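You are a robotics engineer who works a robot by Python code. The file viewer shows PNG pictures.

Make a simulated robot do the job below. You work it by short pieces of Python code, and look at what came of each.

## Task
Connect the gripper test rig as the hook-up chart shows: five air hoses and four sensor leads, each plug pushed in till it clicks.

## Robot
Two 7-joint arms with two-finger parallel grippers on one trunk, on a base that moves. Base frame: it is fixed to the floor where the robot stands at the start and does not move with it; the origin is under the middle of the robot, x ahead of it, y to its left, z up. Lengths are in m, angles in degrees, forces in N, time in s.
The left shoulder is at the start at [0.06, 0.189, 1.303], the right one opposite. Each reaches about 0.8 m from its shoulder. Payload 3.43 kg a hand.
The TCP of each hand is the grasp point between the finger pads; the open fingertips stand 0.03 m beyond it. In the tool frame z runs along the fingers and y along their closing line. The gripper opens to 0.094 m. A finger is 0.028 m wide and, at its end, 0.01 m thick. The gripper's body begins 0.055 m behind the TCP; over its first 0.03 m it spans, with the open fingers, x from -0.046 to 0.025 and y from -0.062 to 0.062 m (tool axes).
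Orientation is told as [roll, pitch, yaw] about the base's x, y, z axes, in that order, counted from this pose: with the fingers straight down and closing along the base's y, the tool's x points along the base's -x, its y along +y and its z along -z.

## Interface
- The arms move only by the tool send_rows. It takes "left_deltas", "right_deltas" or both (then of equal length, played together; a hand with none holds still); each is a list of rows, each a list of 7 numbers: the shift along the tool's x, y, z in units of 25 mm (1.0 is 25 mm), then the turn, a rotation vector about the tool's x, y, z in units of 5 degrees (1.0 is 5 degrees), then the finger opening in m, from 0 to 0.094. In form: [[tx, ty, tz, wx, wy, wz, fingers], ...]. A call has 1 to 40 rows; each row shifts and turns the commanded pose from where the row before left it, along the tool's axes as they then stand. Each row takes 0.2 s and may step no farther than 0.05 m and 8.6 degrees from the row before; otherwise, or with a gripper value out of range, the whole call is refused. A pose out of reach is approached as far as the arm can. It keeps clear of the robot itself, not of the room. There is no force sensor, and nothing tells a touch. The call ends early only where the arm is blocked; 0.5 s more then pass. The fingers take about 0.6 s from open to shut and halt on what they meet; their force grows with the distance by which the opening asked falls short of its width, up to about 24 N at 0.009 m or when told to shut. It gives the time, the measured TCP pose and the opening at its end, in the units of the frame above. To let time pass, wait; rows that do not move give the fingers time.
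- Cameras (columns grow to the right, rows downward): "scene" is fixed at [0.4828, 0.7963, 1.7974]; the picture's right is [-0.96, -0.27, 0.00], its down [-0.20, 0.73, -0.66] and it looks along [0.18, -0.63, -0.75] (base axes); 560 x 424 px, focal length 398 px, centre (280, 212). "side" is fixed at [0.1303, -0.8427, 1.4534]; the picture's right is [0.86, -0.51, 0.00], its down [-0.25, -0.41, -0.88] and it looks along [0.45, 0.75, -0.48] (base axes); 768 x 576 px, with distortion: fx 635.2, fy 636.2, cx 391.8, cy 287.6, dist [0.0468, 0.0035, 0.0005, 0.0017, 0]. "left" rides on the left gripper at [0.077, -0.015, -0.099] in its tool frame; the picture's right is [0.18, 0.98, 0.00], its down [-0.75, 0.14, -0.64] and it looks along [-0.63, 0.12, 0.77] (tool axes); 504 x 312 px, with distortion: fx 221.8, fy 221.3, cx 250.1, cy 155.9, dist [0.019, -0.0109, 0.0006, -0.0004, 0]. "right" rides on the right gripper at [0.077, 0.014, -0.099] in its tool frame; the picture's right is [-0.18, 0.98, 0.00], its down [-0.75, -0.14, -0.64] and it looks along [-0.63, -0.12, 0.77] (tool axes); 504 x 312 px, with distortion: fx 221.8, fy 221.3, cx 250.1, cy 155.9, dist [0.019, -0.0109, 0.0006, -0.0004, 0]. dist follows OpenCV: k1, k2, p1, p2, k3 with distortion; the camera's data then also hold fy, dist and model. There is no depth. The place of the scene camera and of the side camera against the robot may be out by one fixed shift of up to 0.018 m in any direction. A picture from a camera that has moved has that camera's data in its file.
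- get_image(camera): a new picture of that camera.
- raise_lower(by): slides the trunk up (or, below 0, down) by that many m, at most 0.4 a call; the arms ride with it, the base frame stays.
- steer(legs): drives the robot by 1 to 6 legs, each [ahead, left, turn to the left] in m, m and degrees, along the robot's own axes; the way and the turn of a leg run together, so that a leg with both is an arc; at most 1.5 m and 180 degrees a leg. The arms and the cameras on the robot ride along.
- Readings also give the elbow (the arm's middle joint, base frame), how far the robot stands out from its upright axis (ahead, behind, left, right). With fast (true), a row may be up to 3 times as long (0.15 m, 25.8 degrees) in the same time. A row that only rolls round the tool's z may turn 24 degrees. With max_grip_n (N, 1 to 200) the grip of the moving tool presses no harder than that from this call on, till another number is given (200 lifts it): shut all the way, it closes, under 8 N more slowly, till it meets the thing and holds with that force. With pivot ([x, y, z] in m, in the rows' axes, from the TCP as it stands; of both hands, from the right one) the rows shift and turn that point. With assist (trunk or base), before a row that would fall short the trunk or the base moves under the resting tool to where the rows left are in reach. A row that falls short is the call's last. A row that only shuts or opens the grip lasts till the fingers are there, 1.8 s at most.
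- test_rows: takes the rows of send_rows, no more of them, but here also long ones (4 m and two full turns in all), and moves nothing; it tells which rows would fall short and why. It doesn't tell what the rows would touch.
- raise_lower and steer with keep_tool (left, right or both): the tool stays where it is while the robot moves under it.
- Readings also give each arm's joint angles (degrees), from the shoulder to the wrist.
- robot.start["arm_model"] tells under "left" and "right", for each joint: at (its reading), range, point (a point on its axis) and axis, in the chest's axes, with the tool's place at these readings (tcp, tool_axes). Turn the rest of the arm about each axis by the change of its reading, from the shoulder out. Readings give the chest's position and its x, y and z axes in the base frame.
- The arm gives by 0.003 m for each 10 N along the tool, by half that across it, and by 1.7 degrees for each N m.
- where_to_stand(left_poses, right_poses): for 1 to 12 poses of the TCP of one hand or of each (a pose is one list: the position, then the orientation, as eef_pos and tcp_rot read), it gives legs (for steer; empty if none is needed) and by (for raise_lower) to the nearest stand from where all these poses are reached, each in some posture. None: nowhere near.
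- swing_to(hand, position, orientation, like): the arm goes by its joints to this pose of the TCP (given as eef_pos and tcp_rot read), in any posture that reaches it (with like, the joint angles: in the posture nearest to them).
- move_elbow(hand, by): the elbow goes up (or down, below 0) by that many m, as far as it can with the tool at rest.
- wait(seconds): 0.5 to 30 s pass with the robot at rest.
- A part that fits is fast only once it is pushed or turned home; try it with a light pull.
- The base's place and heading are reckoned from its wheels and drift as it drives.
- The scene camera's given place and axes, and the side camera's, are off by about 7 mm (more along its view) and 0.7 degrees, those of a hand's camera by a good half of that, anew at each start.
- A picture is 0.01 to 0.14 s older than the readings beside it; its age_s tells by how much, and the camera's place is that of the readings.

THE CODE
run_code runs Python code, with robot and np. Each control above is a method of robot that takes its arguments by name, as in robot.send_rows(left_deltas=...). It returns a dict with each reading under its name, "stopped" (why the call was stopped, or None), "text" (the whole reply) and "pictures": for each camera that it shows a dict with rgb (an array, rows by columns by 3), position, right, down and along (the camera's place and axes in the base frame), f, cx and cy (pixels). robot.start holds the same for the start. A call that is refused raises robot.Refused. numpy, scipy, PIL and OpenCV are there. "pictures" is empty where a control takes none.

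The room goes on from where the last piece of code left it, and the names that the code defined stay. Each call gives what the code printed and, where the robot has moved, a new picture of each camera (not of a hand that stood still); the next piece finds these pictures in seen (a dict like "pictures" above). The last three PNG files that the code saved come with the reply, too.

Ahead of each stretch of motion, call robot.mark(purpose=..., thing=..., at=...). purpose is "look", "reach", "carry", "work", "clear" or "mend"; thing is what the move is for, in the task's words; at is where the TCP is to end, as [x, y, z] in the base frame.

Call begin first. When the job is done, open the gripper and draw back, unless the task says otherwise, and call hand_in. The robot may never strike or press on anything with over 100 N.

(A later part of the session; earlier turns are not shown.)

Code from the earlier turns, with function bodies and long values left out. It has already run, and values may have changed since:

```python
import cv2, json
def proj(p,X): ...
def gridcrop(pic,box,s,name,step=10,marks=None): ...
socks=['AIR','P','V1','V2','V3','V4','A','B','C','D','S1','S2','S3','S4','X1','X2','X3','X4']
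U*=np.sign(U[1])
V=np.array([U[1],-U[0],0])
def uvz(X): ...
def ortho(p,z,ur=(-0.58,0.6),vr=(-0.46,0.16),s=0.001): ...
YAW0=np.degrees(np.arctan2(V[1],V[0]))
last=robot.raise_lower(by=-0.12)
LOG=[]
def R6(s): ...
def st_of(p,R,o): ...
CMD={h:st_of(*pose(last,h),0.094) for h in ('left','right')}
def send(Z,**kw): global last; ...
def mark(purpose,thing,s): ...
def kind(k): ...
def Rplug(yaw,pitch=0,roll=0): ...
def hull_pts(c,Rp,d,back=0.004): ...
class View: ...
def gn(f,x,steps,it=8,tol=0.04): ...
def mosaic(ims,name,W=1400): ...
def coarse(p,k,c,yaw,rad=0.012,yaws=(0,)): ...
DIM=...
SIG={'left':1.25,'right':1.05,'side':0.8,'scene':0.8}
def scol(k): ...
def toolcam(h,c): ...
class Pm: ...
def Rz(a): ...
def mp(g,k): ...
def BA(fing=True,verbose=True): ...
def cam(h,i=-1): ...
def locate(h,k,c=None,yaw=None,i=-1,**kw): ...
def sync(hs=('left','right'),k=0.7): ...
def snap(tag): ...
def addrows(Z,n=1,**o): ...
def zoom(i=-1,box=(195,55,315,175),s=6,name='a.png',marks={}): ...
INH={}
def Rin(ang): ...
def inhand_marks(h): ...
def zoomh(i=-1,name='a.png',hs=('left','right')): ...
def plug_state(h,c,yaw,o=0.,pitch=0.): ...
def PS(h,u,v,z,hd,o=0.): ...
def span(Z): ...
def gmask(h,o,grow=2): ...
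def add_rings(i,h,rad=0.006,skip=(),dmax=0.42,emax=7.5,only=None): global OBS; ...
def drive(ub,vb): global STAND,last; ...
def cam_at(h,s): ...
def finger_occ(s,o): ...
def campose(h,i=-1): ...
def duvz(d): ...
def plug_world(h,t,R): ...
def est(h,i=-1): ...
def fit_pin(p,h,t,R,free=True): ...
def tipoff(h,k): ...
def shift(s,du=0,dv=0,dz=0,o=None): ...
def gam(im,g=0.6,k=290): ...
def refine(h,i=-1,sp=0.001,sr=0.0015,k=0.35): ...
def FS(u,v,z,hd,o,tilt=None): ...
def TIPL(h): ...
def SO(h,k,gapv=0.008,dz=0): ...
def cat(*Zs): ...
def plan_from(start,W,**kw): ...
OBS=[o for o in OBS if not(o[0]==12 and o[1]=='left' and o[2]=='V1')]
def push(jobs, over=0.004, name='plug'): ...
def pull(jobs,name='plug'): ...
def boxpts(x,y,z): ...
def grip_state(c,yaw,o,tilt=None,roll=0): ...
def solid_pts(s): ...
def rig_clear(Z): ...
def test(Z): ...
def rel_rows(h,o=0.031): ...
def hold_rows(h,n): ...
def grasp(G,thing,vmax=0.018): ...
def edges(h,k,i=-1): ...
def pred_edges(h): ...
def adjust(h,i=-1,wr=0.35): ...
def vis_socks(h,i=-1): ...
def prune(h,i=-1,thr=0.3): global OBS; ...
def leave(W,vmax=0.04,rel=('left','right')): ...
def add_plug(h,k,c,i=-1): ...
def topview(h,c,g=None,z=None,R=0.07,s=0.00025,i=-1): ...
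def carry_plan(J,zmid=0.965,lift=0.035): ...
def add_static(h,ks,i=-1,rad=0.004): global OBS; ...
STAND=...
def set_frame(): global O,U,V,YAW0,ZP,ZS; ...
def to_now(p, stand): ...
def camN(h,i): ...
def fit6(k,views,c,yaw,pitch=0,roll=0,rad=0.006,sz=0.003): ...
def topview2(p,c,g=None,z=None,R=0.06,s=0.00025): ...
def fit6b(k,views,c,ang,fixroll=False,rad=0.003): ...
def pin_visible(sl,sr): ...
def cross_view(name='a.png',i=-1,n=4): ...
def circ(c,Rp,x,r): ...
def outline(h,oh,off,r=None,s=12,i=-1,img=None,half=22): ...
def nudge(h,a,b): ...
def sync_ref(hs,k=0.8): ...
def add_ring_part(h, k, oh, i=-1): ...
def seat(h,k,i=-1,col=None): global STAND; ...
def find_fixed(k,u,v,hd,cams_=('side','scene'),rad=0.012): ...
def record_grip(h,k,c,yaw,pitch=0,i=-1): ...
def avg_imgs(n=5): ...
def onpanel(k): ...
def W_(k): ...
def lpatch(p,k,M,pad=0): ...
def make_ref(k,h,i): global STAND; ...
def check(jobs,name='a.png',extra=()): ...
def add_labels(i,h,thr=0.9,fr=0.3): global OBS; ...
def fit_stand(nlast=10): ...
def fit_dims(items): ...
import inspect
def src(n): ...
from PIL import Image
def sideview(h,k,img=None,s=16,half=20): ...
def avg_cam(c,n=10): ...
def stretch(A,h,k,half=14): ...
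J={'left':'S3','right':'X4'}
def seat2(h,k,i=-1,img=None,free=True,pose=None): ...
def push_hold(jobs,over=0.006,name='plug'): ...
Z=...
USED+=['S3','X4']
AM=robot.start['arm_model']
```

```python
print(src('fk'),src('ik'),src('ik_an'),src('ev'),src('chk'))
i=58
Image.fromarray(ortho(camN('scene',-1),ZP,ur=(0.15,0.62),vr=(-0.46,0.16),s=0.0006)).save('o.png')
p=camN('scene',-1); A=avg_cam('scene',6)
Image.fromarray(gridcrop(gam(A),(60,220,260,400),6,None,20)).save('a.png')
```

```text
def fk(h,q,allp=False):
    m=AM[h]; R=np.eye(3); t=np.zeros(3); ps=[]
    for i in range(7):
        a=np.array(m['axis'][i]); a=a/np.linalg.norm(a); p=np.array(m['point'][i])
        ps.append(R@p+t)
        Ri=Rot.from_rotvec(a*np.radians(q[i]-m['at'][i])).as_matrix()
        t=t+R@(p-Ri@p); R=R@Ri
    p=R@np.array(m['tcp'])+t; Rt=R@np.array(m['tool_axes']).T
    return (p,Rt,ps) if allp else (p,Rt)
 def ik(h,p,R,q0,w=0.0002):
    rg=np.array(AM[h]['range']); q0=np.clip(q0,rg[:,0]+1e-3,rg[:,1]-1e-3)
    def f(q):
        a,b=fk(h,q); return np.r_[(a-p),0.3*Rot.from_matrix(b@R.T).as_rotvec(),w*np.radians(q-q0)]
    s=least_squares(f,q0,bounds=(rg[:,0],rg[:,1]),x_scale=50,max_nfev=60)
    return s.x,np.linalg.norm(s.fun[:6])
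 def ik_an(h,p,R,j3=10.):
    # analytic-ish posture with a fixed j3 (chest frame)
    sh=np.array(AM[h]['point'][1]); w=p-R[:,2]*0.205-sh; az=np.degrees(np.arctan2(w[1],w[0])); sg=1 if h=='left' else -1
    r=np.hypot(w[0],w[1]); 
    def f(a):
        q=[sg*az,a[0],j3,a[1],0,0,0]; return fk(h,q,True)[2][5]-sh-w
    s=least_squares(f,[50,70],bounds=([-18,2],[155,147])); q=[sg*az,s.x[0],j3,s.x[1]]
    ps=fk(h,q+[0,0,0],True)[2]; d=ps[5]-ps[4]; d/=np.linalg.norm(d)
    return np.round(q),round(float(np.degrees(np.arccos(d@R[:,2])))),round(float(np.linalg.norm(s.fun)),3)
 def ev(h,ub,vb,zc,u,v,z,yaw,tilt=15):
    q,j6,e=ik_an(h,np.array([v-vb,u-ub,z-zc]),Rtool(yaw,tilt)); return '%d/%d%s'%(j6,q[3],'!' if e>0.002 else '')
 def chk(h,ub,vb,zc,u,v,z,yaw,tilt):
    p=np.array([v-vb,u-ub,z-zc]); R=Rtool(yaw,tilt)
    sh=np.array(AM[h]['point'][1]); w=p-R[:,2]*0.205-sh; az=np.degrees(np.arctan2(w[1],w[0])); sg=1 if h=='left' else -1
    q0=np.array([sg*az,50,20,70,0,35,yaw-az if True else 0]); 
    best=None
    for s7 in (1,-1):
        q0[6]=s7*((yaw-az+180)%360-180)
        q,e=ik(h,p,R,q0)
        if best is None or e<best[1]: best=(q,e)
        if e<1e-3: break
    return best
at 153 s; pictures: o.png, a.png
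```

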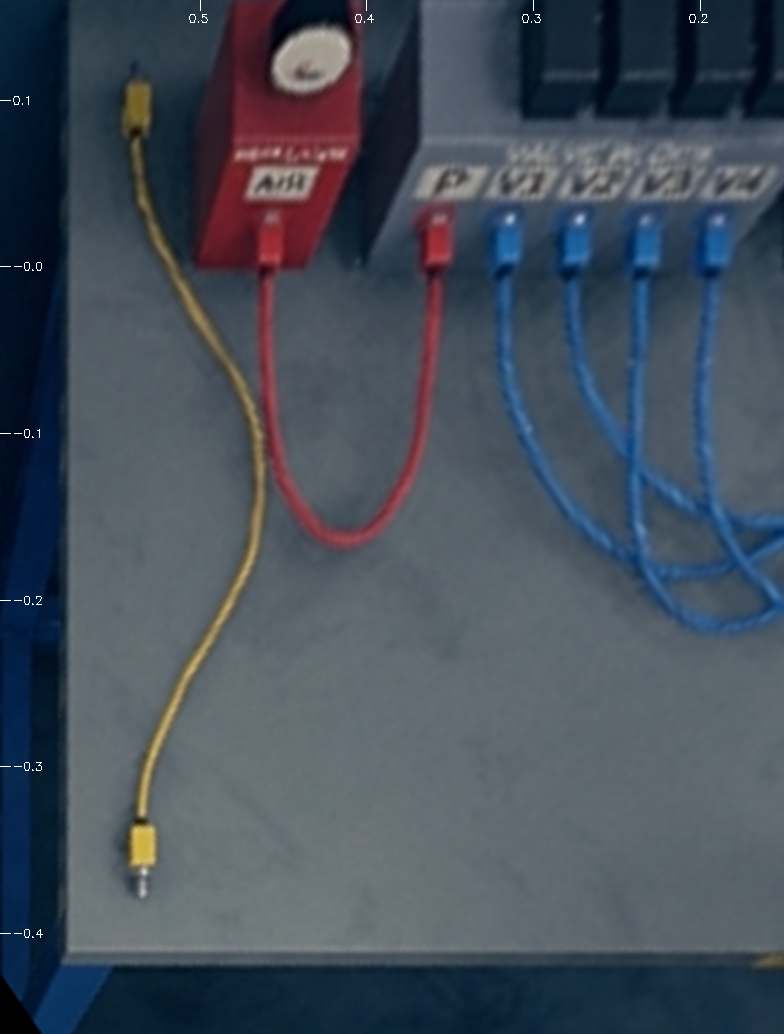

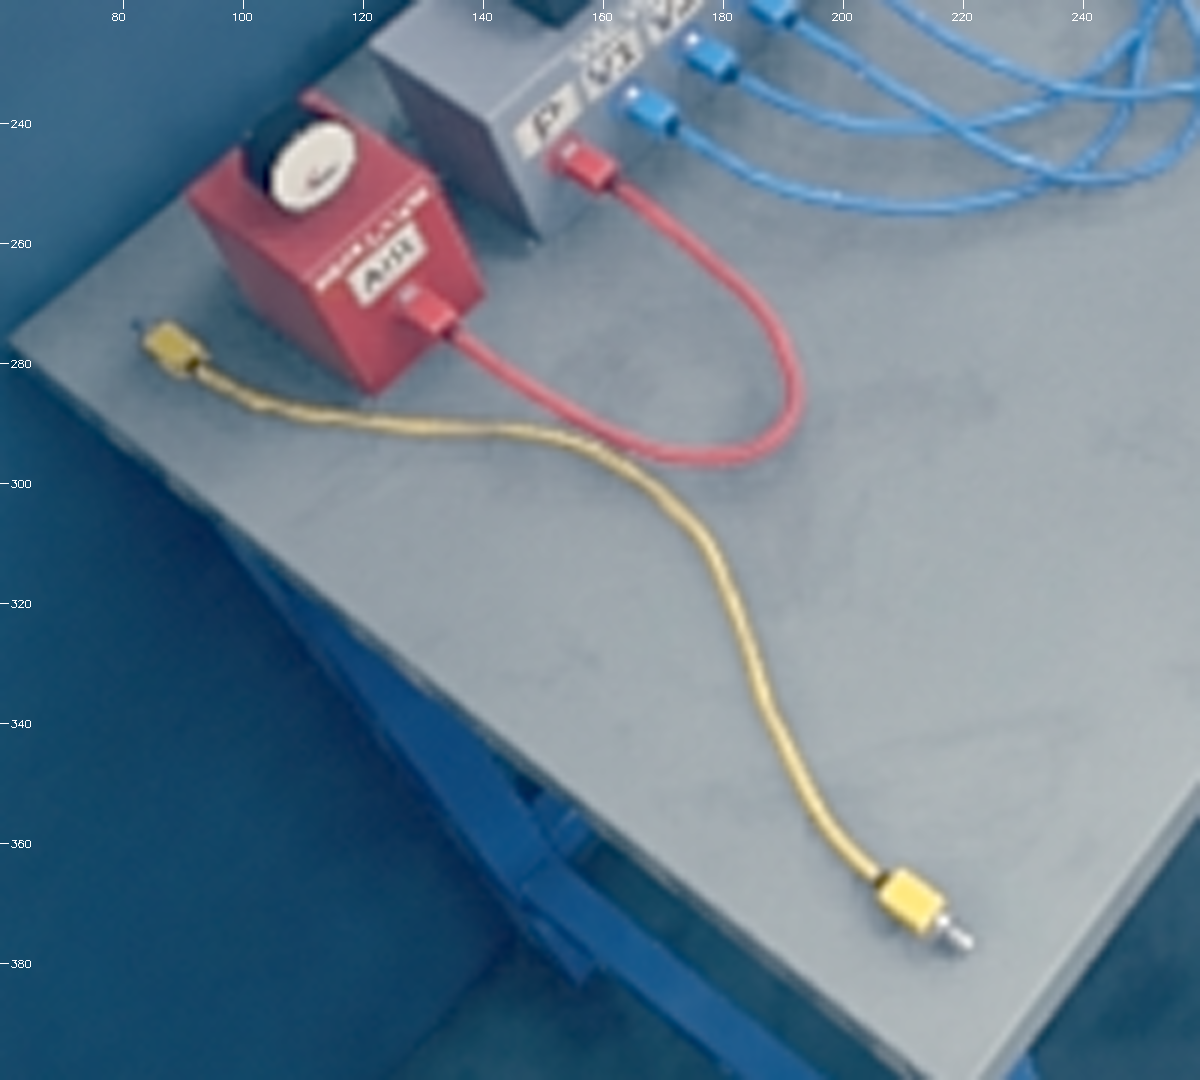

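```python
cS1=W_('S1')-V*0.0195
gS1=grip_state(cS1+[0,0,0.0005],YAW0,0.028)
Z0={h:rel_rows(h) for h in('left','right')}
WL=[shift(Z0['left'][-1],0.006,-0.003,0.016),shift(gS1,-0.006,-0.004,0.034,0.029),shift(gS1,0,-0.001,0.016),shift(gS1,0,-0.001,0)]
ZL=plan_from({'left':Z0['left'][-1]},{'left':WL},vmax=0.022)['left']
WR=[shift(Z0['right'][-1],0,-0.012,0.024),FS(-0.44,-0.17,0.97,-30,0.031),FS(-0.50,-0.29,0.955,-60,0.031)]
ZR=plan_from({'right':Z0['right'][-1]},{'right':WR},vmax=0.04)['right']
print(len(ZL),len(ZR))
def pad(Zd):
    n=max(len(z) for z in Zd.values()); return {h:np.vstack([z]+[z[-1]]*(n-len(z))) for h,z in Zd.items()}
Z=cat(Z0,pad({'left':ZL,'right':ZR})); test(Z)
print(np.array([uvz(s[:3]+R6(s)@[0,0,0.03]) for s in Z['left']]).round(4))
```

```text
7 10
rows 12 gap 0.133 rig/table {'left': (0.0096, 0.04), 'right': (0.0097, 0.0403)} every row is in reach
[[-0.1202 -0.0262  0.9025]
 [-0.1202 -0.0302  0.9205]
 [-0.1167 -0.0318  0.9294]
 [-0.1014 -0.0319  0.9366]
 [-0.0799 -0.0297  0.9367]
 [-0.0585 -0.0275  0.9369]
 [-0.0425 -0.0245  0.9264]
 [-0.04   -0.0233  0.9105]
 [-0.04   -0.0232  0.903 ]
 [-0.04   -0.0232  0.903 ]
 [-0.04   -0.0232  0.903 ]
 [-0.04   -0.0232  0.903 ]]
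at 153 s; pictures: scene, side
```

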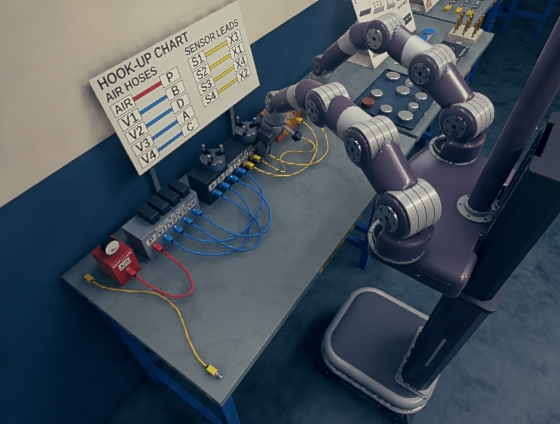

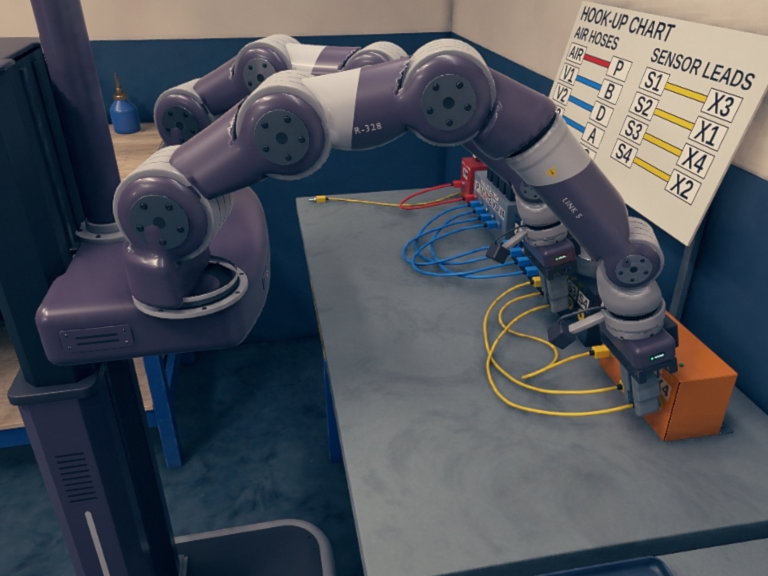

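```python
mark('reach','sensor lead plug in S1, which stands proud',Z['left'][-1]); send(Z,max_grip_n=200); snap('around S1')
h='left'; add_rings(-1,h,skip=USED,emax=10.5,only=vis_socks(h)); add_labels(-1,h); prune(h)
_,t,R=refine(h); print('vs cmd',duvz(t-CMD[h][:3]),'plug in tool',(R.T@(cS1-t)*1000).round(1))
ims=[seat2('left',k,-1,free=False) for k in('S1','S2','S3','C')]
A=avg_cam('side',8)
ims+=[seat2('side',k,-1,img=A,free=False) for k in('S2','S3','X1','X3','X4')]
mosaic(ims,'a.png',1500)
```

```text
left uvz [-0.0414 -0.03    0.9327] err mm [-1.4  1.1  0.7] deg [ 0.04  0.2  -0.  ] open 0.0287 q [-17.3, 53.2, 22.5, 55.8, -7.8, 34.1, 23.0]
right uvz [-0.492  -0.2942  0.9825] err mm [-1.1  1.1 -0.2] deg [-0.16 -0.    0.2 ] open 0.0308 q [35.7, 11.3, 38.3, 107.6, -33.9, 10.7, 57.4]
62 left S4(-0.5,-0.4|8.5)
62 left labels A(0.1,-0.1|0.97) B(-0.1,-0.1|0.99) C(-0.1,-0.1|0.98) S1(-0.4,-0.0|0.90) S2(-0.2,-0.0|0.99) S3(-0.2,-0.1|0.98) S4(0.0,0.0|0.99)
  resid px [0.03 0.02 0.02 0.04 0.08 0.02 0.02 0.06]
vs cmd [-0.5  0.7  0.1] plug in tool [-3.   0.5 30.1]
-1 left S1 depth off -3.3 lat 0.0 roll -3 yaw -0.0 rms 10.8
-1 left S2 depth off -0.8 lat -0.2 roll 5 yaw -1.0 rms 12.1
-1 left S3 depth off -1.4 lat -0.0 roll -1 yaw -1.5 rms 11.2
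-1 left C depth off -2.4 lat -0.1 roll 4 yaw 0.7 rms 6.9
-1 side S2 depth off -0.7 lat 0.2 roll 6 yaw 0.0 rms 8.7
-1 side S3 depth off -1.1 lat 0.1 roll 7 yaw 0.0 rms 10.1
-1 side X1 depth off -1.2 lat -0.1 roll 5 yaw 0.1 rms 12.0
-1 side X3 depth off -1.8 lat -1.0 roll 4 yaw 0.3 rms 12.7
-1 side X4 depth off -1.0 lat 0.1 roll 3 yaw 0.0 rms 8.1
at 157 s; pictures: scene, right, left, side, a.png
```

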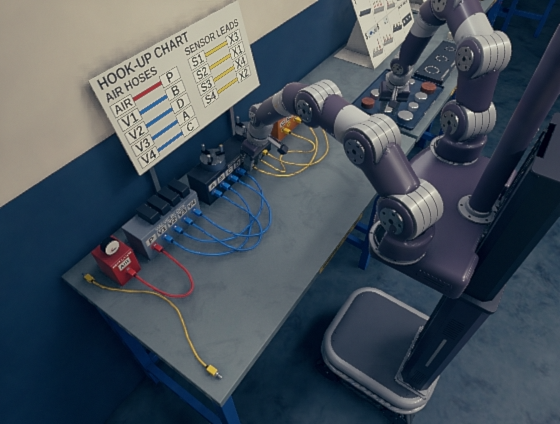

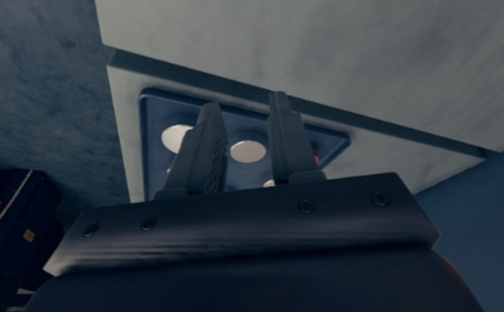

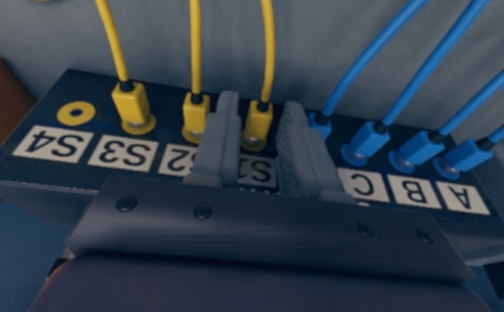

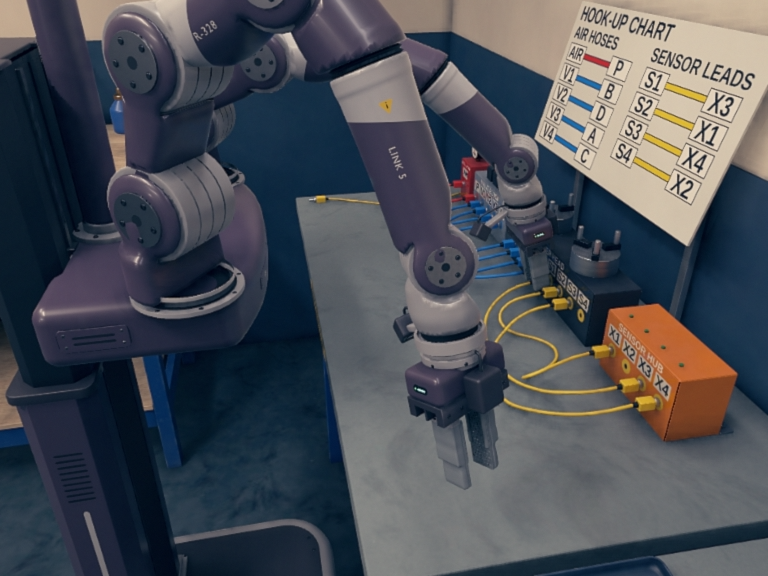

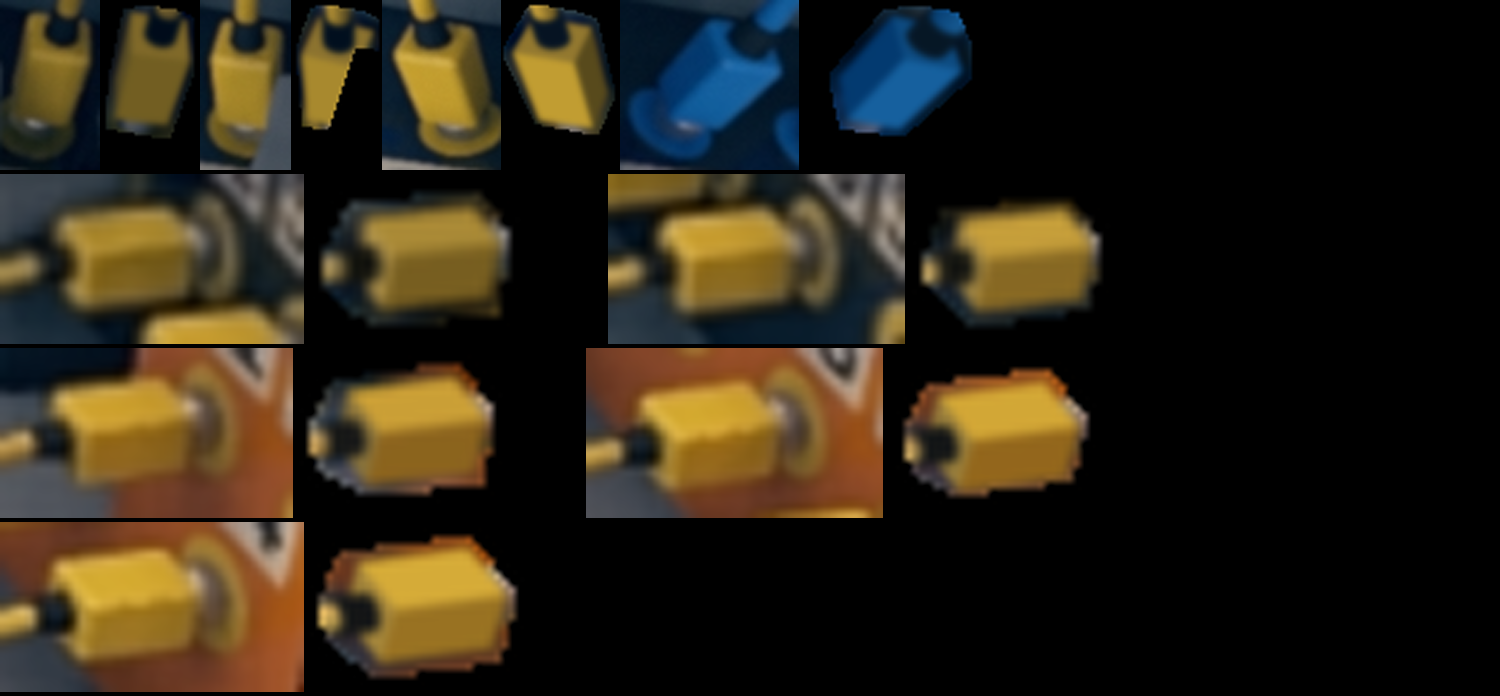

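```python
s0=shift(CMD['left'],0.0005,0,0,0.0)
Z={'left':np.array([s0])}; mark('reach','sensor lead plug in S1',s0); send(Z,max_grip_n=200); snap('grip S1')
h='left'; add_rings(-1,h,skip=USED,emax=10.5,only=vis_socks(h)); add_labels(-1,h); prune(h)
_,t,R=refine(h); g_=R.T@(cS1-t); INH[h]=dict(k='y3a',g=np.array([g_[0],0,g_[2]]),ang=15.0,i=len(LOG)-1); INH[h]['e']=edges(h,'y3a'); print(INH[h]); tipoff(h,'S1')
Z={'left':np.array([shift(CMD['left'],0,d) for d in(0.003,0.007,0.010,0.010)])}
mark('work','sensor lead plug pressed home in S1',Z['left'][-1]); send(Z); snap('pressing S1')
oo=check({'left':'S1'})
```

```text
left uvz [-0.041  -0.0303  0.9327] err mm [-1.5  0.7  0.7] deg [0.04 0.1  0.  ] open 0.013 q [-17.2, 53.2, 22.5, 55.8, -7.8, 34.2, 23.0]
right uvz [-0.4922 -0.2943  0.9824] err mm [-1.3  0.9 -0.3] deg [-0.16  0.    0.1 ] open 0.0308 q [35.7, 11.3, 38.4, 107.5, -33.9, 10.8, 57.4]
63 left S4(-0.5,-0.4|8.0)
63 left labels A(0.3,-0.1|0.98) B(0.1,-0.1|0.98) C(-0.0,-0.1|0.97) S2(-0.2,-0.0|0.98) S3(-0.1,-0.0|0.98) S4(0.1,0.0|0.99)
  resid px [0.02 0.02 0.02 0.02 0.05 0.03 0.06]
{'k': 'y3a', 'g': array([-0.0034,  0.    ,  0.0301]), 'ang': 15.0, 'i': 63, 'e': (np.float64(101.64), np.float64(112.28), np.float64(139.11))}
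left tip-S1 [-0.1  9.3  0. ] axis [-0.14  0.03] vs cmd [-0.6  0.4  0. ]
left uvz [-0.0398 -0.0288  0.9329] err mm [-0.4 -7.8  0.9] deg [-0.06 -0.9   0.  ] open 0.013 q [-16.9, 55.7, 20.7, 53.3, -6.7, 37.0, 21.6]
right uvz [-0.4919 -0.298   0.9812] err mm [-1.  -2.8 -1.5] deg [-0.16  0.1   0.2 ] open 0.0308 q [35.6, 11.5, 38.3, 107.4, -33.9, 10.9, 57.4]
64 left S4(-0.3,-0.2|8.8)
64 left labels A(3.1,-0.0|0.97) B(2.6,-0.0|0.98) C(2.3,0.1|0.97) S2(0.7,0.2|0.97) S3(0.4,0.2|0.98) S4(0.2,0.4|0.98)
  resid px [0.04 0.02 0.03 0.11 0.09 0.02 0.09]
left tip-S1 [ 0.1 11.4 -0.1] axis [-0.25 -0.9 ] vs cmd [-0.3 -7.1  0.5]
  slip px [-0.22  2.78]
at 158 s; pictures: scene, right, left, side, a.png
```

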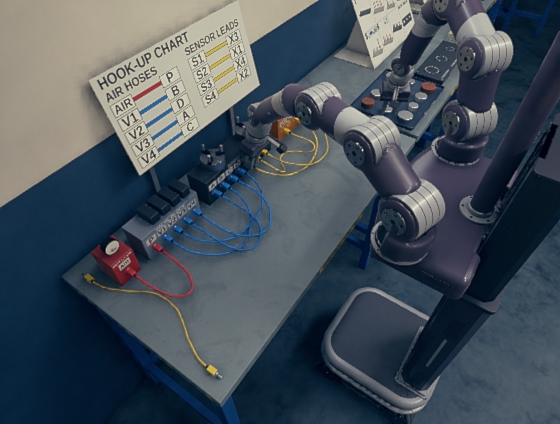

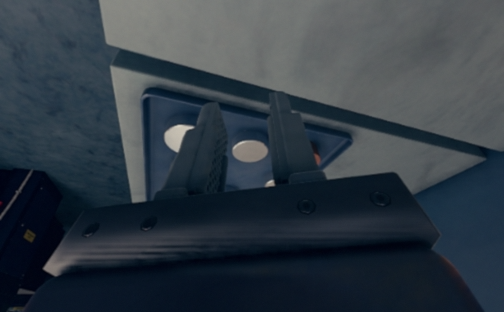

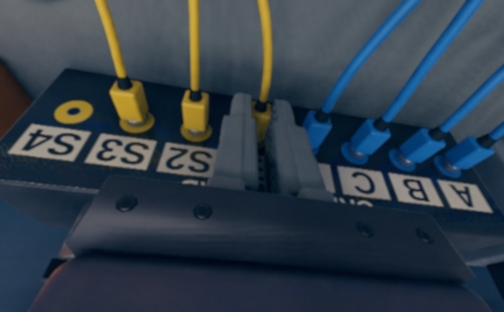

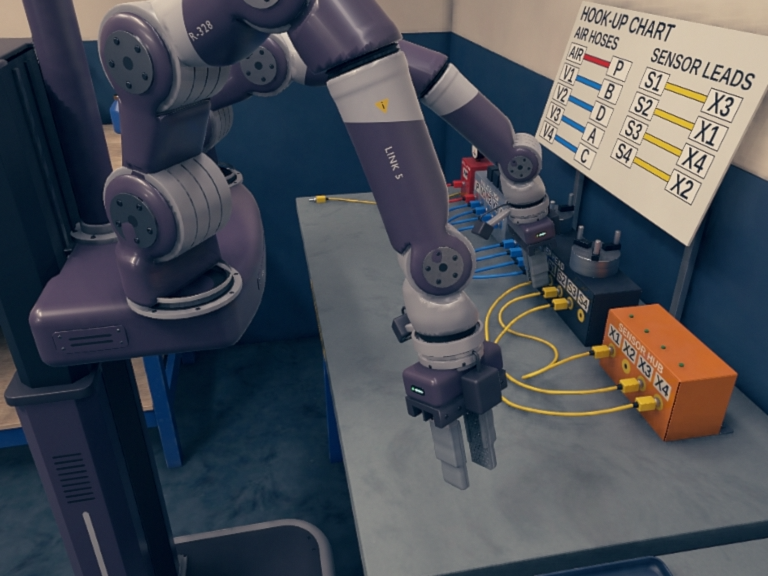

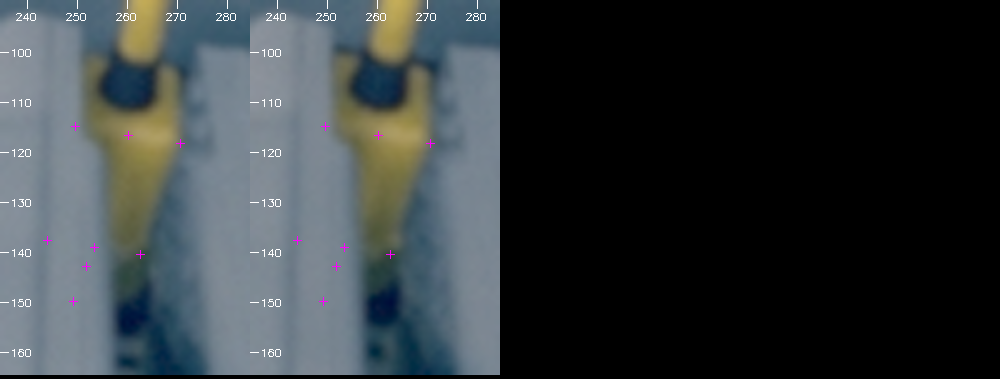

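```python
print([(i,l['tag'],l['stand']) for i,l in enumerate(LOG)])
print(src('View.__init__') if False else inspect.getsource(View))
for k in socks: print(k,(uvz(W_(k))*1000).round(1))
```

```text
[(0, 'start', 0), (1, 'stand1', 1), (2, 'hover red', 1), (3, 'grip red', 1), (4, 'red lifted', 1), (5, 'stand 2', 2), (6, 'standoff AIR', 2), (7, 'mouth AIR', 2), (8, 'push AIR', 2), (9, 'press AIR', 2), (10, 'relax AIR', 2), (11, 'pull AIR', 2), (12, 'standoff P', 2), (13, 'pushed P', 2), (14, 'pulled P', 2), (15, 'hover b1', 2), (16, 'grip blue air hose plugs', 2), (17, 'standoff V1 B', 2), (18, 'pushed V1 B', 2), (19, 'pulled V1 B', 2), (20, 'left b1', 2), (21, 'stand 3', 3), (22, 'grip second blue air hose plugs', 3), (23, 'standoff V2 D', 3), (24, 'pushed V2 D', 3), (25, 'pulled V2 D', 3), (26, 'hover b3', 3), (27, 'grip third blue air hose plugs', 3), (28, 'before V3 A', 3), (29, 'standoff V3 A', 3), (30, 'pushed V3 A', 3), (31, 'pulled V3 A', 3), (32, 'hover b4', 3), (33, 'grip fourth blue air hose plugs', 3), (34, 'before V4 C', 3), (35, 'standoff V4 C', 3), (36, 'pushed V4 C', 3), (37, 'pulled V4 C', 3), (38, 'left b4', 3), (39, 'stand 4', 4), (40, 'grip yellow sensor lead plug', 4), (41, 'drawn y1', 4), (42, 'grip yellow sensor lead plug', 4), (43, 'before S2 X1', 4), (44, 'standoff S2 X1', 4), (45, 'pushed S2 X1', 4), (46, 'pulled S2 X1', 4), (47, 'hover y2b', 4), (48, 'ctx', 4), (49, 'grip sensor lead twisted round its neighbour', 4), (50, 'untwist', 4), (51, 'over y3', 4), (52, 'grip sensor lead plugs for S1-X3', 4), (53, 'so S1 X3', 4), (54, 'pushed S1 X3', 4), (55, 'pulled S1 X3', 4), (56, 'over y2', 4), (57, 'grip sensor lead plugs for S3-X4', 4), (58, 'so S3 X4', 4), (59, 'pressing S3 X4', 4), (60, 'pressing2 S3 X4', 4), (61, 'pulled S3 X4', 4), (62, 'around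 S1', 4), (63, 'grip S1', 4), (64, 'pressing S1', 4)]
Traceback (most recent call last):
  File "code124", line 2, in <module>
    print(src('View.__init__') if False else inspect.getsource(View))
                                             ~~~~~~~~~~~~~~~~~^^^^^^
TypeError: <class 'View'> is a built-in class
at 158 s; pictures: none, as the robot has not moved
```

```python
import time
for k in socks: print(k,(uvz(W_(k))*1000).round(1),end='; ')
print()
REL=dict(AIR=11,P=14,V1=19,B=19,V2=25,D=25,V3=31,A=31,V4=37,C=37,S2=46,X1=46,S1=55,X3=55,S3=61,X4=61)
def mkview(h,k,i,img=None):
    d=DIM['y' if scol(k)=='y' else 'h']; p=dict(refine(h,i)[0] if h in('left','right') else camN(h,i))
    if img is not None: p['rgb']=img
    c=W_(k)-V*(d['L']/2+d['lc']+0.0019); dv=c-p['position']; dist=np.linalg.norm(dv)
    hp=hull_pts(c,Rplug(YAW0),dict(d,lp=-0.004),0.004)
    if h in('left','right'):
        if dist>0.24 or dv@p['along']<0.6*dist: return None
    uv=proj(p,hp[[0,1,2,3,4,5,6,7,12,13,14,15]]); H_,W2=p['rgb'].shape[:2]
    if uv.min()<8 or uv[:,0].max()>W2-8 or uv[:,1].max()>H_-8: return None
    v=View(p,c,Rplug(YAW0),d,1,SIG[h]); x0,y0,x1,y1=v.box
    M=np.zeros((y1-y0,x1-x0),np.uint8); cv2.fillConvexPoly(M,cv2.convexHull(np.round(uv-[x0,y0]).astype(np.int32)),1)
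    M=cv2.dilate(M,np.ones((5,5) if h in('left','right') else (3,3),np.uint8)); n0=M.sum()
    if h in('left','right'):
        M=M&gmask(h,LOG[i]['r'][h+'_opening'])[y0:y1,x0:x1]
        if M.sum()<0.9*n0: return None
        oh='left' if h=='right' else 'right'; f=finger_occ(st_of(*campose(oh,i),0),LOG[i]['r'][oh+'_opening'])
        if not (f(p['position'],(hp-p['position']).astype(np.float32))>1).all(): return None
    v.M=M.ravel()>0; v.Y=v.im.reshape(-1,3)[v.M]
    return dict(v=v,c=c,U=U.copy(),V=V.copy(),Y=YAW0,d=dict(d,lp=0.0),h=h,i=i,ang=np.degrees(np.arctan2(dv@U,dv@V)),el=np.degrees(np.arcsin(-dv[2]/dist)))
VW={k:[] for k in REL}; keep=STAND; t0=time.time()
for i in range(12,len(LOG)):
    STAND=LOG[i]['stand']; set_frame()
    for h in('left','right'):
        if len([o for o in OBS if o[0]==i and o[1]==h])<3: continue
        for k in REL:
            if i>REL[k]:
                w=mkview(h,k,i)
                if w: VW[k].append(w)
STAND=keep; set_frame()
for k in VW: print(k,[(w['i'],w['h'][0],int(w['ang'])) for w in VW[k]])
print(time.time()-t0)
```

```text
AIR [469.9  -0.  903.8]; P [374.9   0.  903.7]; V1 [334.9   0.  903.8]; V2 [294.9   0.  903.8]; V3 [254.9   0.  903.8]; V4 [214.9   0.  903.8]; A [120.   -0.  903.8]; B [ 80.   -0.  903.7]; C [ 40.   -0.1 903.7]; D [  0.   -0.  903.7]; S1 [-40.   -0.  903.8]; S2 [-80.   -0.  903.8]; S3 [-120.     0.   903.7]; S4 [-160.     0.   903.7]; X1 [-259.7   -0.   903.8]; X2 [-299.7    0.   903.8]; X3 [-339.7   -0.   903.8]; X4 [-379.7    0.   903.8]; 
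AIR [(12, 'r', 31), (13, 'r', 37), (14, 'r', 35), (17, 'l', 50), (18, 'l', 55), (19, 'l', 54)]
P [(30, 'l', 53), (35, 'l', 55)]
V1 [(30, 'l', 43), (34, 'l', 42), (35, 'l', 48), (36, 'l', 53), (37, 'l', 52)]
B [(23, 'r', 26), (24, 'r', 31), (25, 'r', 30), (34, 'l', -43), (35, 'l', -43), (35, 'r', 10), (36, 'r', 13), (37, 'r', 12), (53, 'l', 48), (54, 'l', 52), (55, 'l', 51), (62, 'l', 52), (63, 'l', 52), (64, 'l', 53)]
V2 [(34, 'l', 32), (35, 'l', 38), (36, 'l', 43), (37, 'l', 42)]
D [(28, 'r', -36), (29, 'r', -47), (30, 'r', -52), (31, 'r', -51), (43, 'l', 31), (44, 'l', 38), (45, 'l', 43), (46, 'l', 42), (58, 'l', 48), (59, 'l', 53), (60, 'l', 53), (61, 'l', 52)]
V3 []
A [(34, 'l', -33), (34, 'r', 28), (35, 'l', -32), (35, 'r', 27), (36, 'l', -37), (36, 'r', 31), (37, 'l', -36), (37, 'r', 31), (53, 'l', 55)]
V4 []
C [(41, 'l', 46), (43, 'l', 42), (44, 'l', 48), (45, 'l', 52), (46, 'l', 52), (53, 'l', 38), (54, 'l', 42), (55, 'l', 41), (58, 'l', 55), (62, 'l', 42), (63, 'l', 42), (64, 'l', 43)]
S2 [(53, 'l', -10), (54, 'l', -11), (55, 'l', -11), (63, 'l', -11), (64, 'l', -12)]
X1 [(58, 'r', 40), (59, 'r', 45), (60, 'r', 45), (61, 'r', 43)]
S1 [(58, 'l', 39), (59, 'l', 43), (60, 'l', 43), (61, 'l', 42), (62, 'l', 9)]
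X3 [(58, 'r', 11), (59, 'r', 12), (60, 'r', 12), (61, 'r', 11)]
S3 [(62, 'l', -29), (63, 'l', -30), (64, 'l', -31)]
X4 []
10.006815195083618
at 158 s; pictures: none, as the robot has not moved
```

```python
def fitdepth(ws,pitchfree=False):
    def pose_(w,x):
        Rp=Rplug(w['Y']+x[2],x[3],x[1]); mouth=w['c']+w['V']*0.0187
        return mouth+x[4]*w['U']+[0,0,x[5]]-Rp[:,0]*(0.0187-x[0]),Rp
    f=lambda x:np.concatenate([w['v'].res(*pose_(w,x),w['d']) for w in ws]+[[x[2]*40,x[3]*(20 if pitchfree else 2000),x[4]*2e5,x[5]*(2e5 if pitchfree else 5e6)]])
    x,r,H=gn(f,[0,0,0,0,0,0],[.0003,2,1,1,.0003,.0003],8); return x,np.sqrt((r**2).mean())
t0=time.time()
for k in VW:
    out=[]
    for w in VW[k][:: max(1,len(VW[k])//4)]:
        x,e=fitdepth([w]); out.append('%d%s(%d):%.1f'%(w['i'],w['h'][0],w['ang'],x[0]*1000-1.9))
    print(k,' '.join(out))
print(time.time()-t0)
```

```text
AIR 12r(31):-1.9 13r(37):-1.8 14r(35):-1.9 17l(50):-1.7 18l(55):-1.6 19l(54):-1.5
P 30l(53):-1.9 35l(55):-2.4
V1 30l(43):-2.5 34l(42):-2.5 35l(48):-2.8 36l(53):-2.6 37l(52):-2.4
B 23r(26):-2.0 34l(-43):-2.3 36r(13):-1.5 54l(52):-1.6 63l(52):-1.7
V2 34l(32):-2.4 35l(38):-2.6 36l(43):-2.4 37l(42):-2.5
D 28r(-36):-2.0 31r(-51):-1.6 45l(43):-1.8 59l(53):-1.5
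V3 
A 34l(-33):-2.9 35l(-32):-3.1 36l(-37):-2.7 37l(-36):-2.6 53l(55):-2.6
V4 
C 41l(46):-2.4 45l(52):-2.1 54l(42):-2.3 62l(42):-2.4
S2 53l(-10):-0.8 54l(-11):-0.8 55l(-11):-0.9 63l(-11):-0.9 64l(-12):-1.0
X1 58r(40):-1.7 59r(45):-1.7 60r(45):-1.6 61r(43):-1.5
S1 58l(39):-3.5 59l(43):-3.4 60l(43):-3.3 61l(42):-3.3 62l(9):-3.3
X3 58r(11):-2.3 59r(12):-2.0 60r(12):-2.0 61r(11):-2.2
S3 62l(-29):-1.4 63l(-30):-1.4 64l(-31):-1.4
X4 
76.98069834709167
at 158 s; pictures: none, as the robot has not moved
```

```python
def ease_pull(J,back,name,n=4):
    Z={h:np.array([shift(CMD[h],0,-back[h])]) for h in J}
    h=list(J)[0]; mark('work','light pull on '+name+' in '+' and '.join(J.values()),shift(Z[h][-1],0,-0.005)); send(Z)
    Z={h:np.array([shift(CMD[h],0,d) for d in(-0.001,-0.004,-0.006)]) for h in J}; send(Z,max_grip_n=n); snap('pulled '+' '.join(J.values()))
ease_pull({'left':'S1'},{'left':0.0075},'sensor lead plug')
oo=check({'left':'S1'})
```

```text
left uvz [-0.0397 -0.0291  0.9326] err mm [-0.3 -0.6  0.6] deg [-0.16 -0.4   0.1 ] open 0.013 q [-17.1, 54.0, 21.9, 55.0, -7.3, 35.1, 22.3]
right uvz [-0.4927 -0.2953  0.981 ] err mm [-1.8 -0.1 -1.7] deg [-0.16  0.    0.1 ] open 0.0308 q [35.6, 11.5, 38.3, 107.4, -33.8, 10.9, 57.3]
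left uvz [-0.0403 -0.0321  0.9326] err mm [-0.9  2.4  0.6] deg [ 0.04  0.4  -0.1 ] open 0.0137 q [-17.3, 52.3, 23.2, 56.8, -8.1, 33.1, 23.4]
right uvz [-0.4925 -0.2954  0.9812] err mm [-1.6 -0.1 -1.5] deg [-0.16  0.    0.1 ] open 0.0308 q [35.8, 11.1, 38.4, 107.7, -33.9, 10.7, 57.3]
65 left S4(0.4,0.4|8.6)
65 left labels A(2.9,-0.9|0.97) B(2.3,-0.7|0.98) C(1.8,-0.6|0.97) S2(0.4,-0.1|0.97) S3(0.2,-0.0|0.99) S4(0.2,0.2|0.98)
  resid px [0.02 0.01 0.03 0.09 0.09 0.02 0.09]
left tip-S1 [0.2 8.7 0.3] axis [-0.1   0.36] vs cmd [-0.2  3.1  0.1]
  slip px [3.07 2.97]
at 160 s; pictures: scene, left, side, a.png
```

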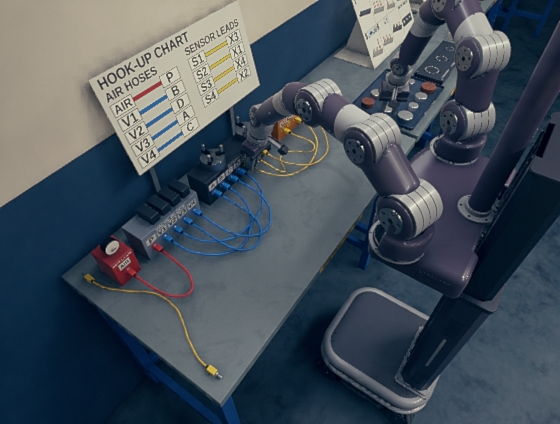

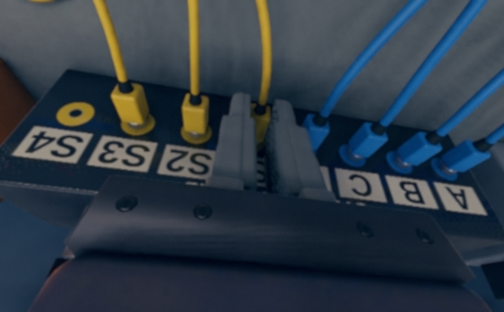

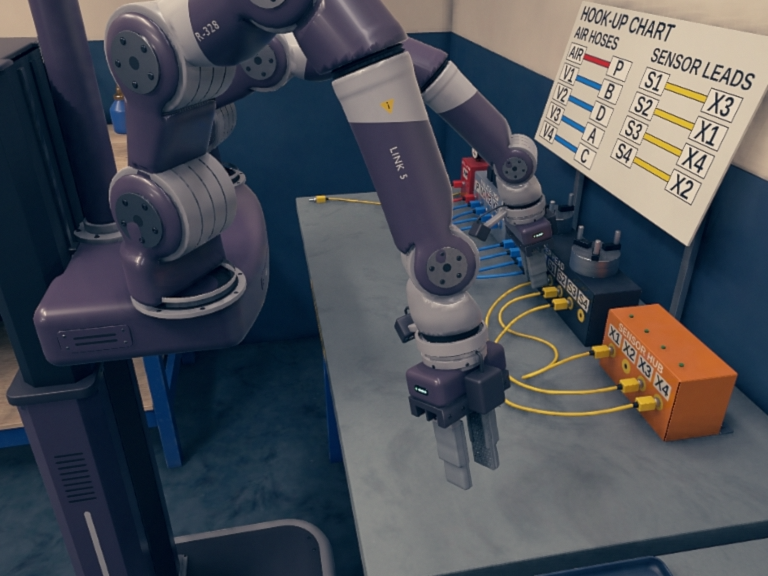

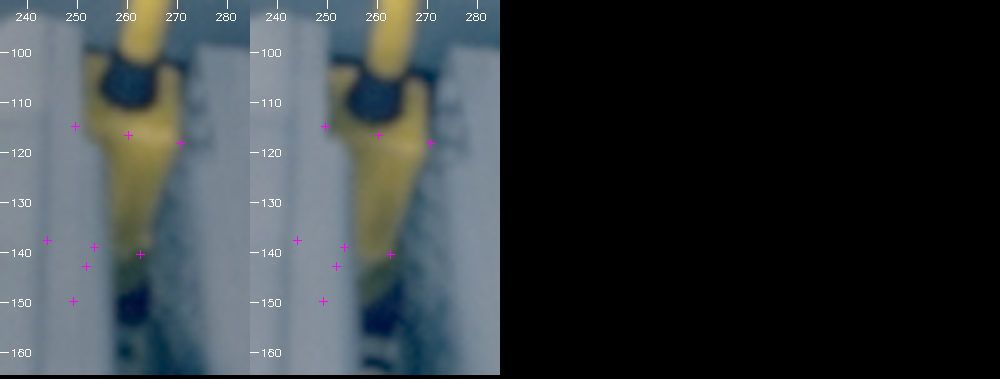

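```python
def hop(h,k,off,dz=0.036,dvb=-0.001):
    c=W_(k)-V*(0.0162-off); g=grip_state(c+[0,0,0.0003],YAW0,0.028); sg=np.sign((g[:3]-CMD[h][:3])@U)
    Z0={h:rel_rows(h,0.029)}; s=Z0[h][-1]; dzs=g[2]+dz-s[2]
    W=[shift(s,0.004*sg,-0.002,dzs-0.002),shift(g,-0.005*sg,-0.004,dz,0.029),shift(g,0,dvb,0.016),shift(g,0,dvb,0)]
    Z=cat(Z0,plan_from({h:s},{h:W},vmax=0.028 if abs((g[:3]-CMD[h][:3])@U)>0.1 else 0.02)); addrows(Z,1); return Z,c
Z,cK=hop('left','A',-0.0028); test(Z)
print(np.array([uvz(s[:3]+R6(s)@[0,0,0.03]) for s in Z['left']]).round(4))
```

```text
rows 12 gap 0.332 rig/table {'left': (0.0092, 0.0402)} every row is in reach
[[-0.0395 -0.0267  0.903 ]
 [-0.0395 -0.0307  0.921 ]
 [-0.0358 -0.0321  0.9324]
 [-0.0145 -0.0318  0.9371]
 [ 0.0123 -0.0305  0.9374]
 [ 0.0391 -0.0293  0.9378]
 [ 0.0659 -0.028   0.9381]
 [ 0.0927 -0.0268  0.9385]
 [ 0.1164 -0.0247  0.9318]
 [ 0.1199 -0.0228  0.9122]
 [ 0.12   -0.0228  0.9028]
 [ 0.12   -0.0228  0.9028]]
at 160 s; pictures: scene, side
```

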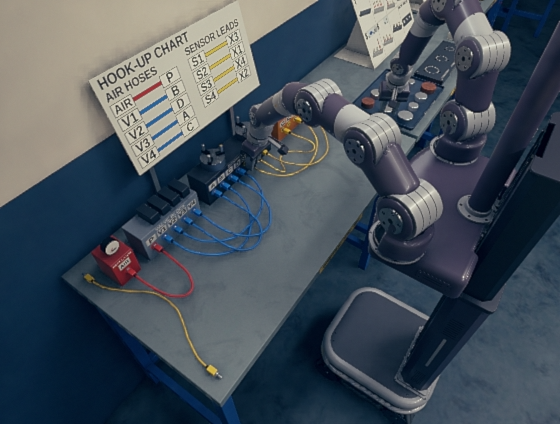

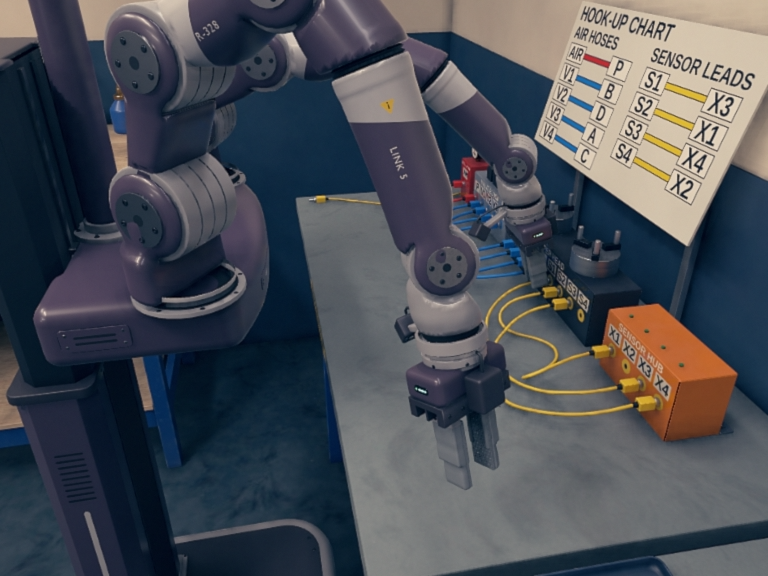

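```python
mark('reach','air hose plug in A, which stands proud',Z['left'][-1]); send(Z,max_grip_n=200); snap('around A')
def marks(h):
    add_rings(-1,h,skip=USED,emax=10.5,only=vis_socks(h)); add_labels(-1,h); prune(h); return refine(h)
def depths(h,ks,i=-1):
    out={}; ims=[]
    for k in ks:
        w=mkview(h,k,i%len(LOG))
        if w is None: continue
        x,e=fitdepth([w]); out[k]=round(x[0]*1000-1.9,1); print('  ',k,'angle %d depth %.1f roll %.0f yaw %.1f lat %.1f rms %.1f'%(w['ang'],out[k],x[1],x[2],x[4]*1000,e))
    return out
_,t,R=marks('left'); print('vs cmd',duvz(t-CMD['left'][:3]),'plug in tool',(R.T@(cK-t)*1000).round(1))
depths('left',['A','B','C','D','S1','V4','V3'])
```

```text
left uvz [ 0.1215 -0.0291  0.9304] err mm [ 1.6  1.5 -1.4] deg [ 0.04  0.3  -0.1 ] open 0.029 q [1.1, 48.0, 26.1, 62.3, 0.8, 28.3, -1.8]
right uvz [-0.4927 -0.2953  0.9835] err mm [-1.8 -0.1  0.8] deg [-0.16  0.    0.1 ] open 0.0308 q [35.8, 11.3, 38.3, 107.6, -33.9, 10.7, 57.3]
66 left 
66 left labels V2(1.2,0.4|0.91) V3(1.0,0.4|0.97) V4(0.8,0.4|0.97) A(0.5,0.7|0.86) B(0.5,0.7|0.99) C(0.5,0.7|0.93) D(0.3,0.7|0.99)
  resid px [0.04 0.02 0.07 0.03 0.09 0.06]
vs cmd [ 2.2  0.5 -1.9] plug in tool [-3.7 -2.1 28.1]
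   A angle 8 depth -2.3 roll -5 yaw 0.7 lat -0.1 rms 7.9
   C angle -30 depth -2.7 roll -0 yaw -1.3 lat -0.8 rms 9.0
   D angle -44 depth -1.8 roll -1 yaw -1.4 lat -0.3 rms 8.9
   V4 angle 46 depth -2.7 roll 3 yaw -0.4 lat 0.4 rms 5.6
   V3 angle 54 depth -2.9 roll 3 yaw 0.2 lat 0.3 rms 6.0
at 163 s; pictures: scene, left, side
```

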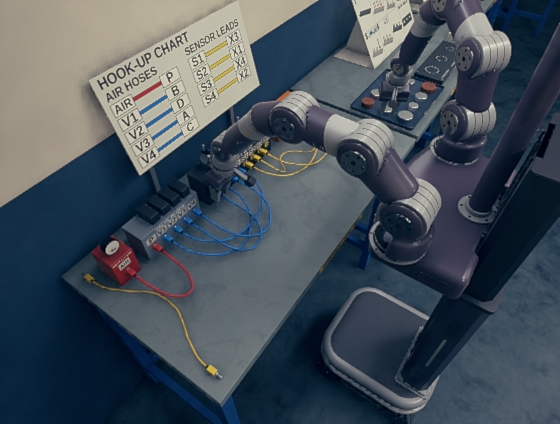

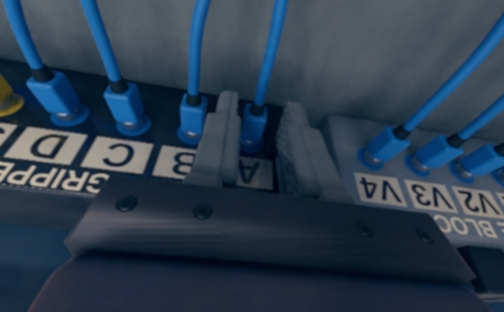

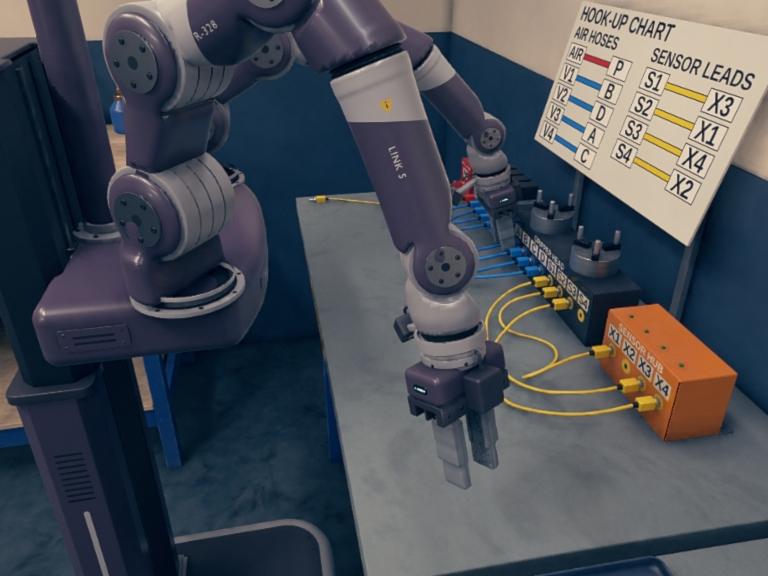

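```python
def repress(h,k,c,name,over=0.011):
    _,t,R=refine(h); g_=R.T@(c-t); e=R@(g_-np.array([g_[0],0,0.0290])); 
    s0=shift(CMD[h],e@U,0,e[2],CMD[h][6]); Z={h:np.array([shift(s0,o=0.0)])}
    mark('reach',name+' in '+k,s0); send(Z,max_grip_n=200); snap('grip '+k)
    _,t,R=marks(h); g_=R.T@(c-t); kk={'b':'b1a','r':'ra','y':'y3a'}[scol(k)]
    INH[h]=dict(k=kk,g=np.array([g_[0],0,g_[2]]),ang=15.0,i=len(LOG)-1); INH[h]['e']=edges(h,kk); print((g_*1000).round(1)); o0=tipoff(h,k)
    Z={h:np.array([shift(CMD[h],0,d) for d in(0.003,0.007,over,over)])}
    mark('work',name+' pressed home in '+k,Z[h][-1]); send(Z); snap('pressing '+k)
    o=check({h:k})[h]; print('went in by %.1f mm (hand)'%((o[1]-o0[1])*1000))
print(scol('A'),scol('P'),kind('b1a'),kind('ra'))
repress('left','A',cK,'air hose plug')
```

```text
b r h h
left uvz [ 0.1213 -0.0299  0.9316] err mm [ 3.4  0.6 -1. ] deg [ 0.24  0.2  -0.1 ] open 0.013 q [0.8, 47.9, 26.0, 62.3, 0.5, 28.4, -1.2]
right uvz [-0.4924 -0.2951  0.9836] err mm [-1.5  0.1  0.9] deg [-0.16  0.1   0.1 ] open 0.0308 q [35.8, 11.3, 38.3, 107.6, -33.9, 10.8, 57.3]
67 left 
67 left labels V2(1.1,0.6|0.92) V3(0.9,0.7|0.98) V4(0.8,0.7|0.97) B(0.7,1.0|0.97) C(0.8,1.1|0.94) D(0.7,1.0|0.99)
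  resid px [0.05 0.02 0.07 0.04 0.06 0.06]
[-3.5 -0.4 28.9]
left tip-A [0.4 9.8 0.1] axis [0.04 0.15] vs cmd [ 2.5  0.6 -1.9]
left uvz [ 0.1203 -0.0287  0.9336] err mm [ 2.5 -9.2  1. ] deg [ 0.24 -1.2   0.1 ] open 0.013 q [0.7, 50.7, 24.0, 59.5, 0.2, 32.3, -0.8]
right uvz [-0.4922 -0.2985  0.9825] err mm [-1.3 -3.2 -0.2] deg [-0.16  0.1   0.2 ] open 0.0308 q [35.6, 11.5, 38.3, 107.4, -33.9, 10.9, 57.4]
68 left 
68 left labels V2(1.6,-1.1|0.91) V3(1.3,-1.0|0.97) V4(1.0,-0.9|0.96) B(0.9,-0.4|0.97) C(0.9,-0.3|0.94) D(0.9,-0.2|0.99)
  resid px [0.06 0.02 0.09 0.05 0.06 0.05]
left tip-A [ 0.2 10.1 -0.1] axis [ 0.15 -1.3 ] vs cmd [ 2.2 -9.4 -1. ]
  slip px [ 0.   -0.67]
went in by 0.3 mm (hand)
at 164 s; pictures: scene, left, side, a.png
```

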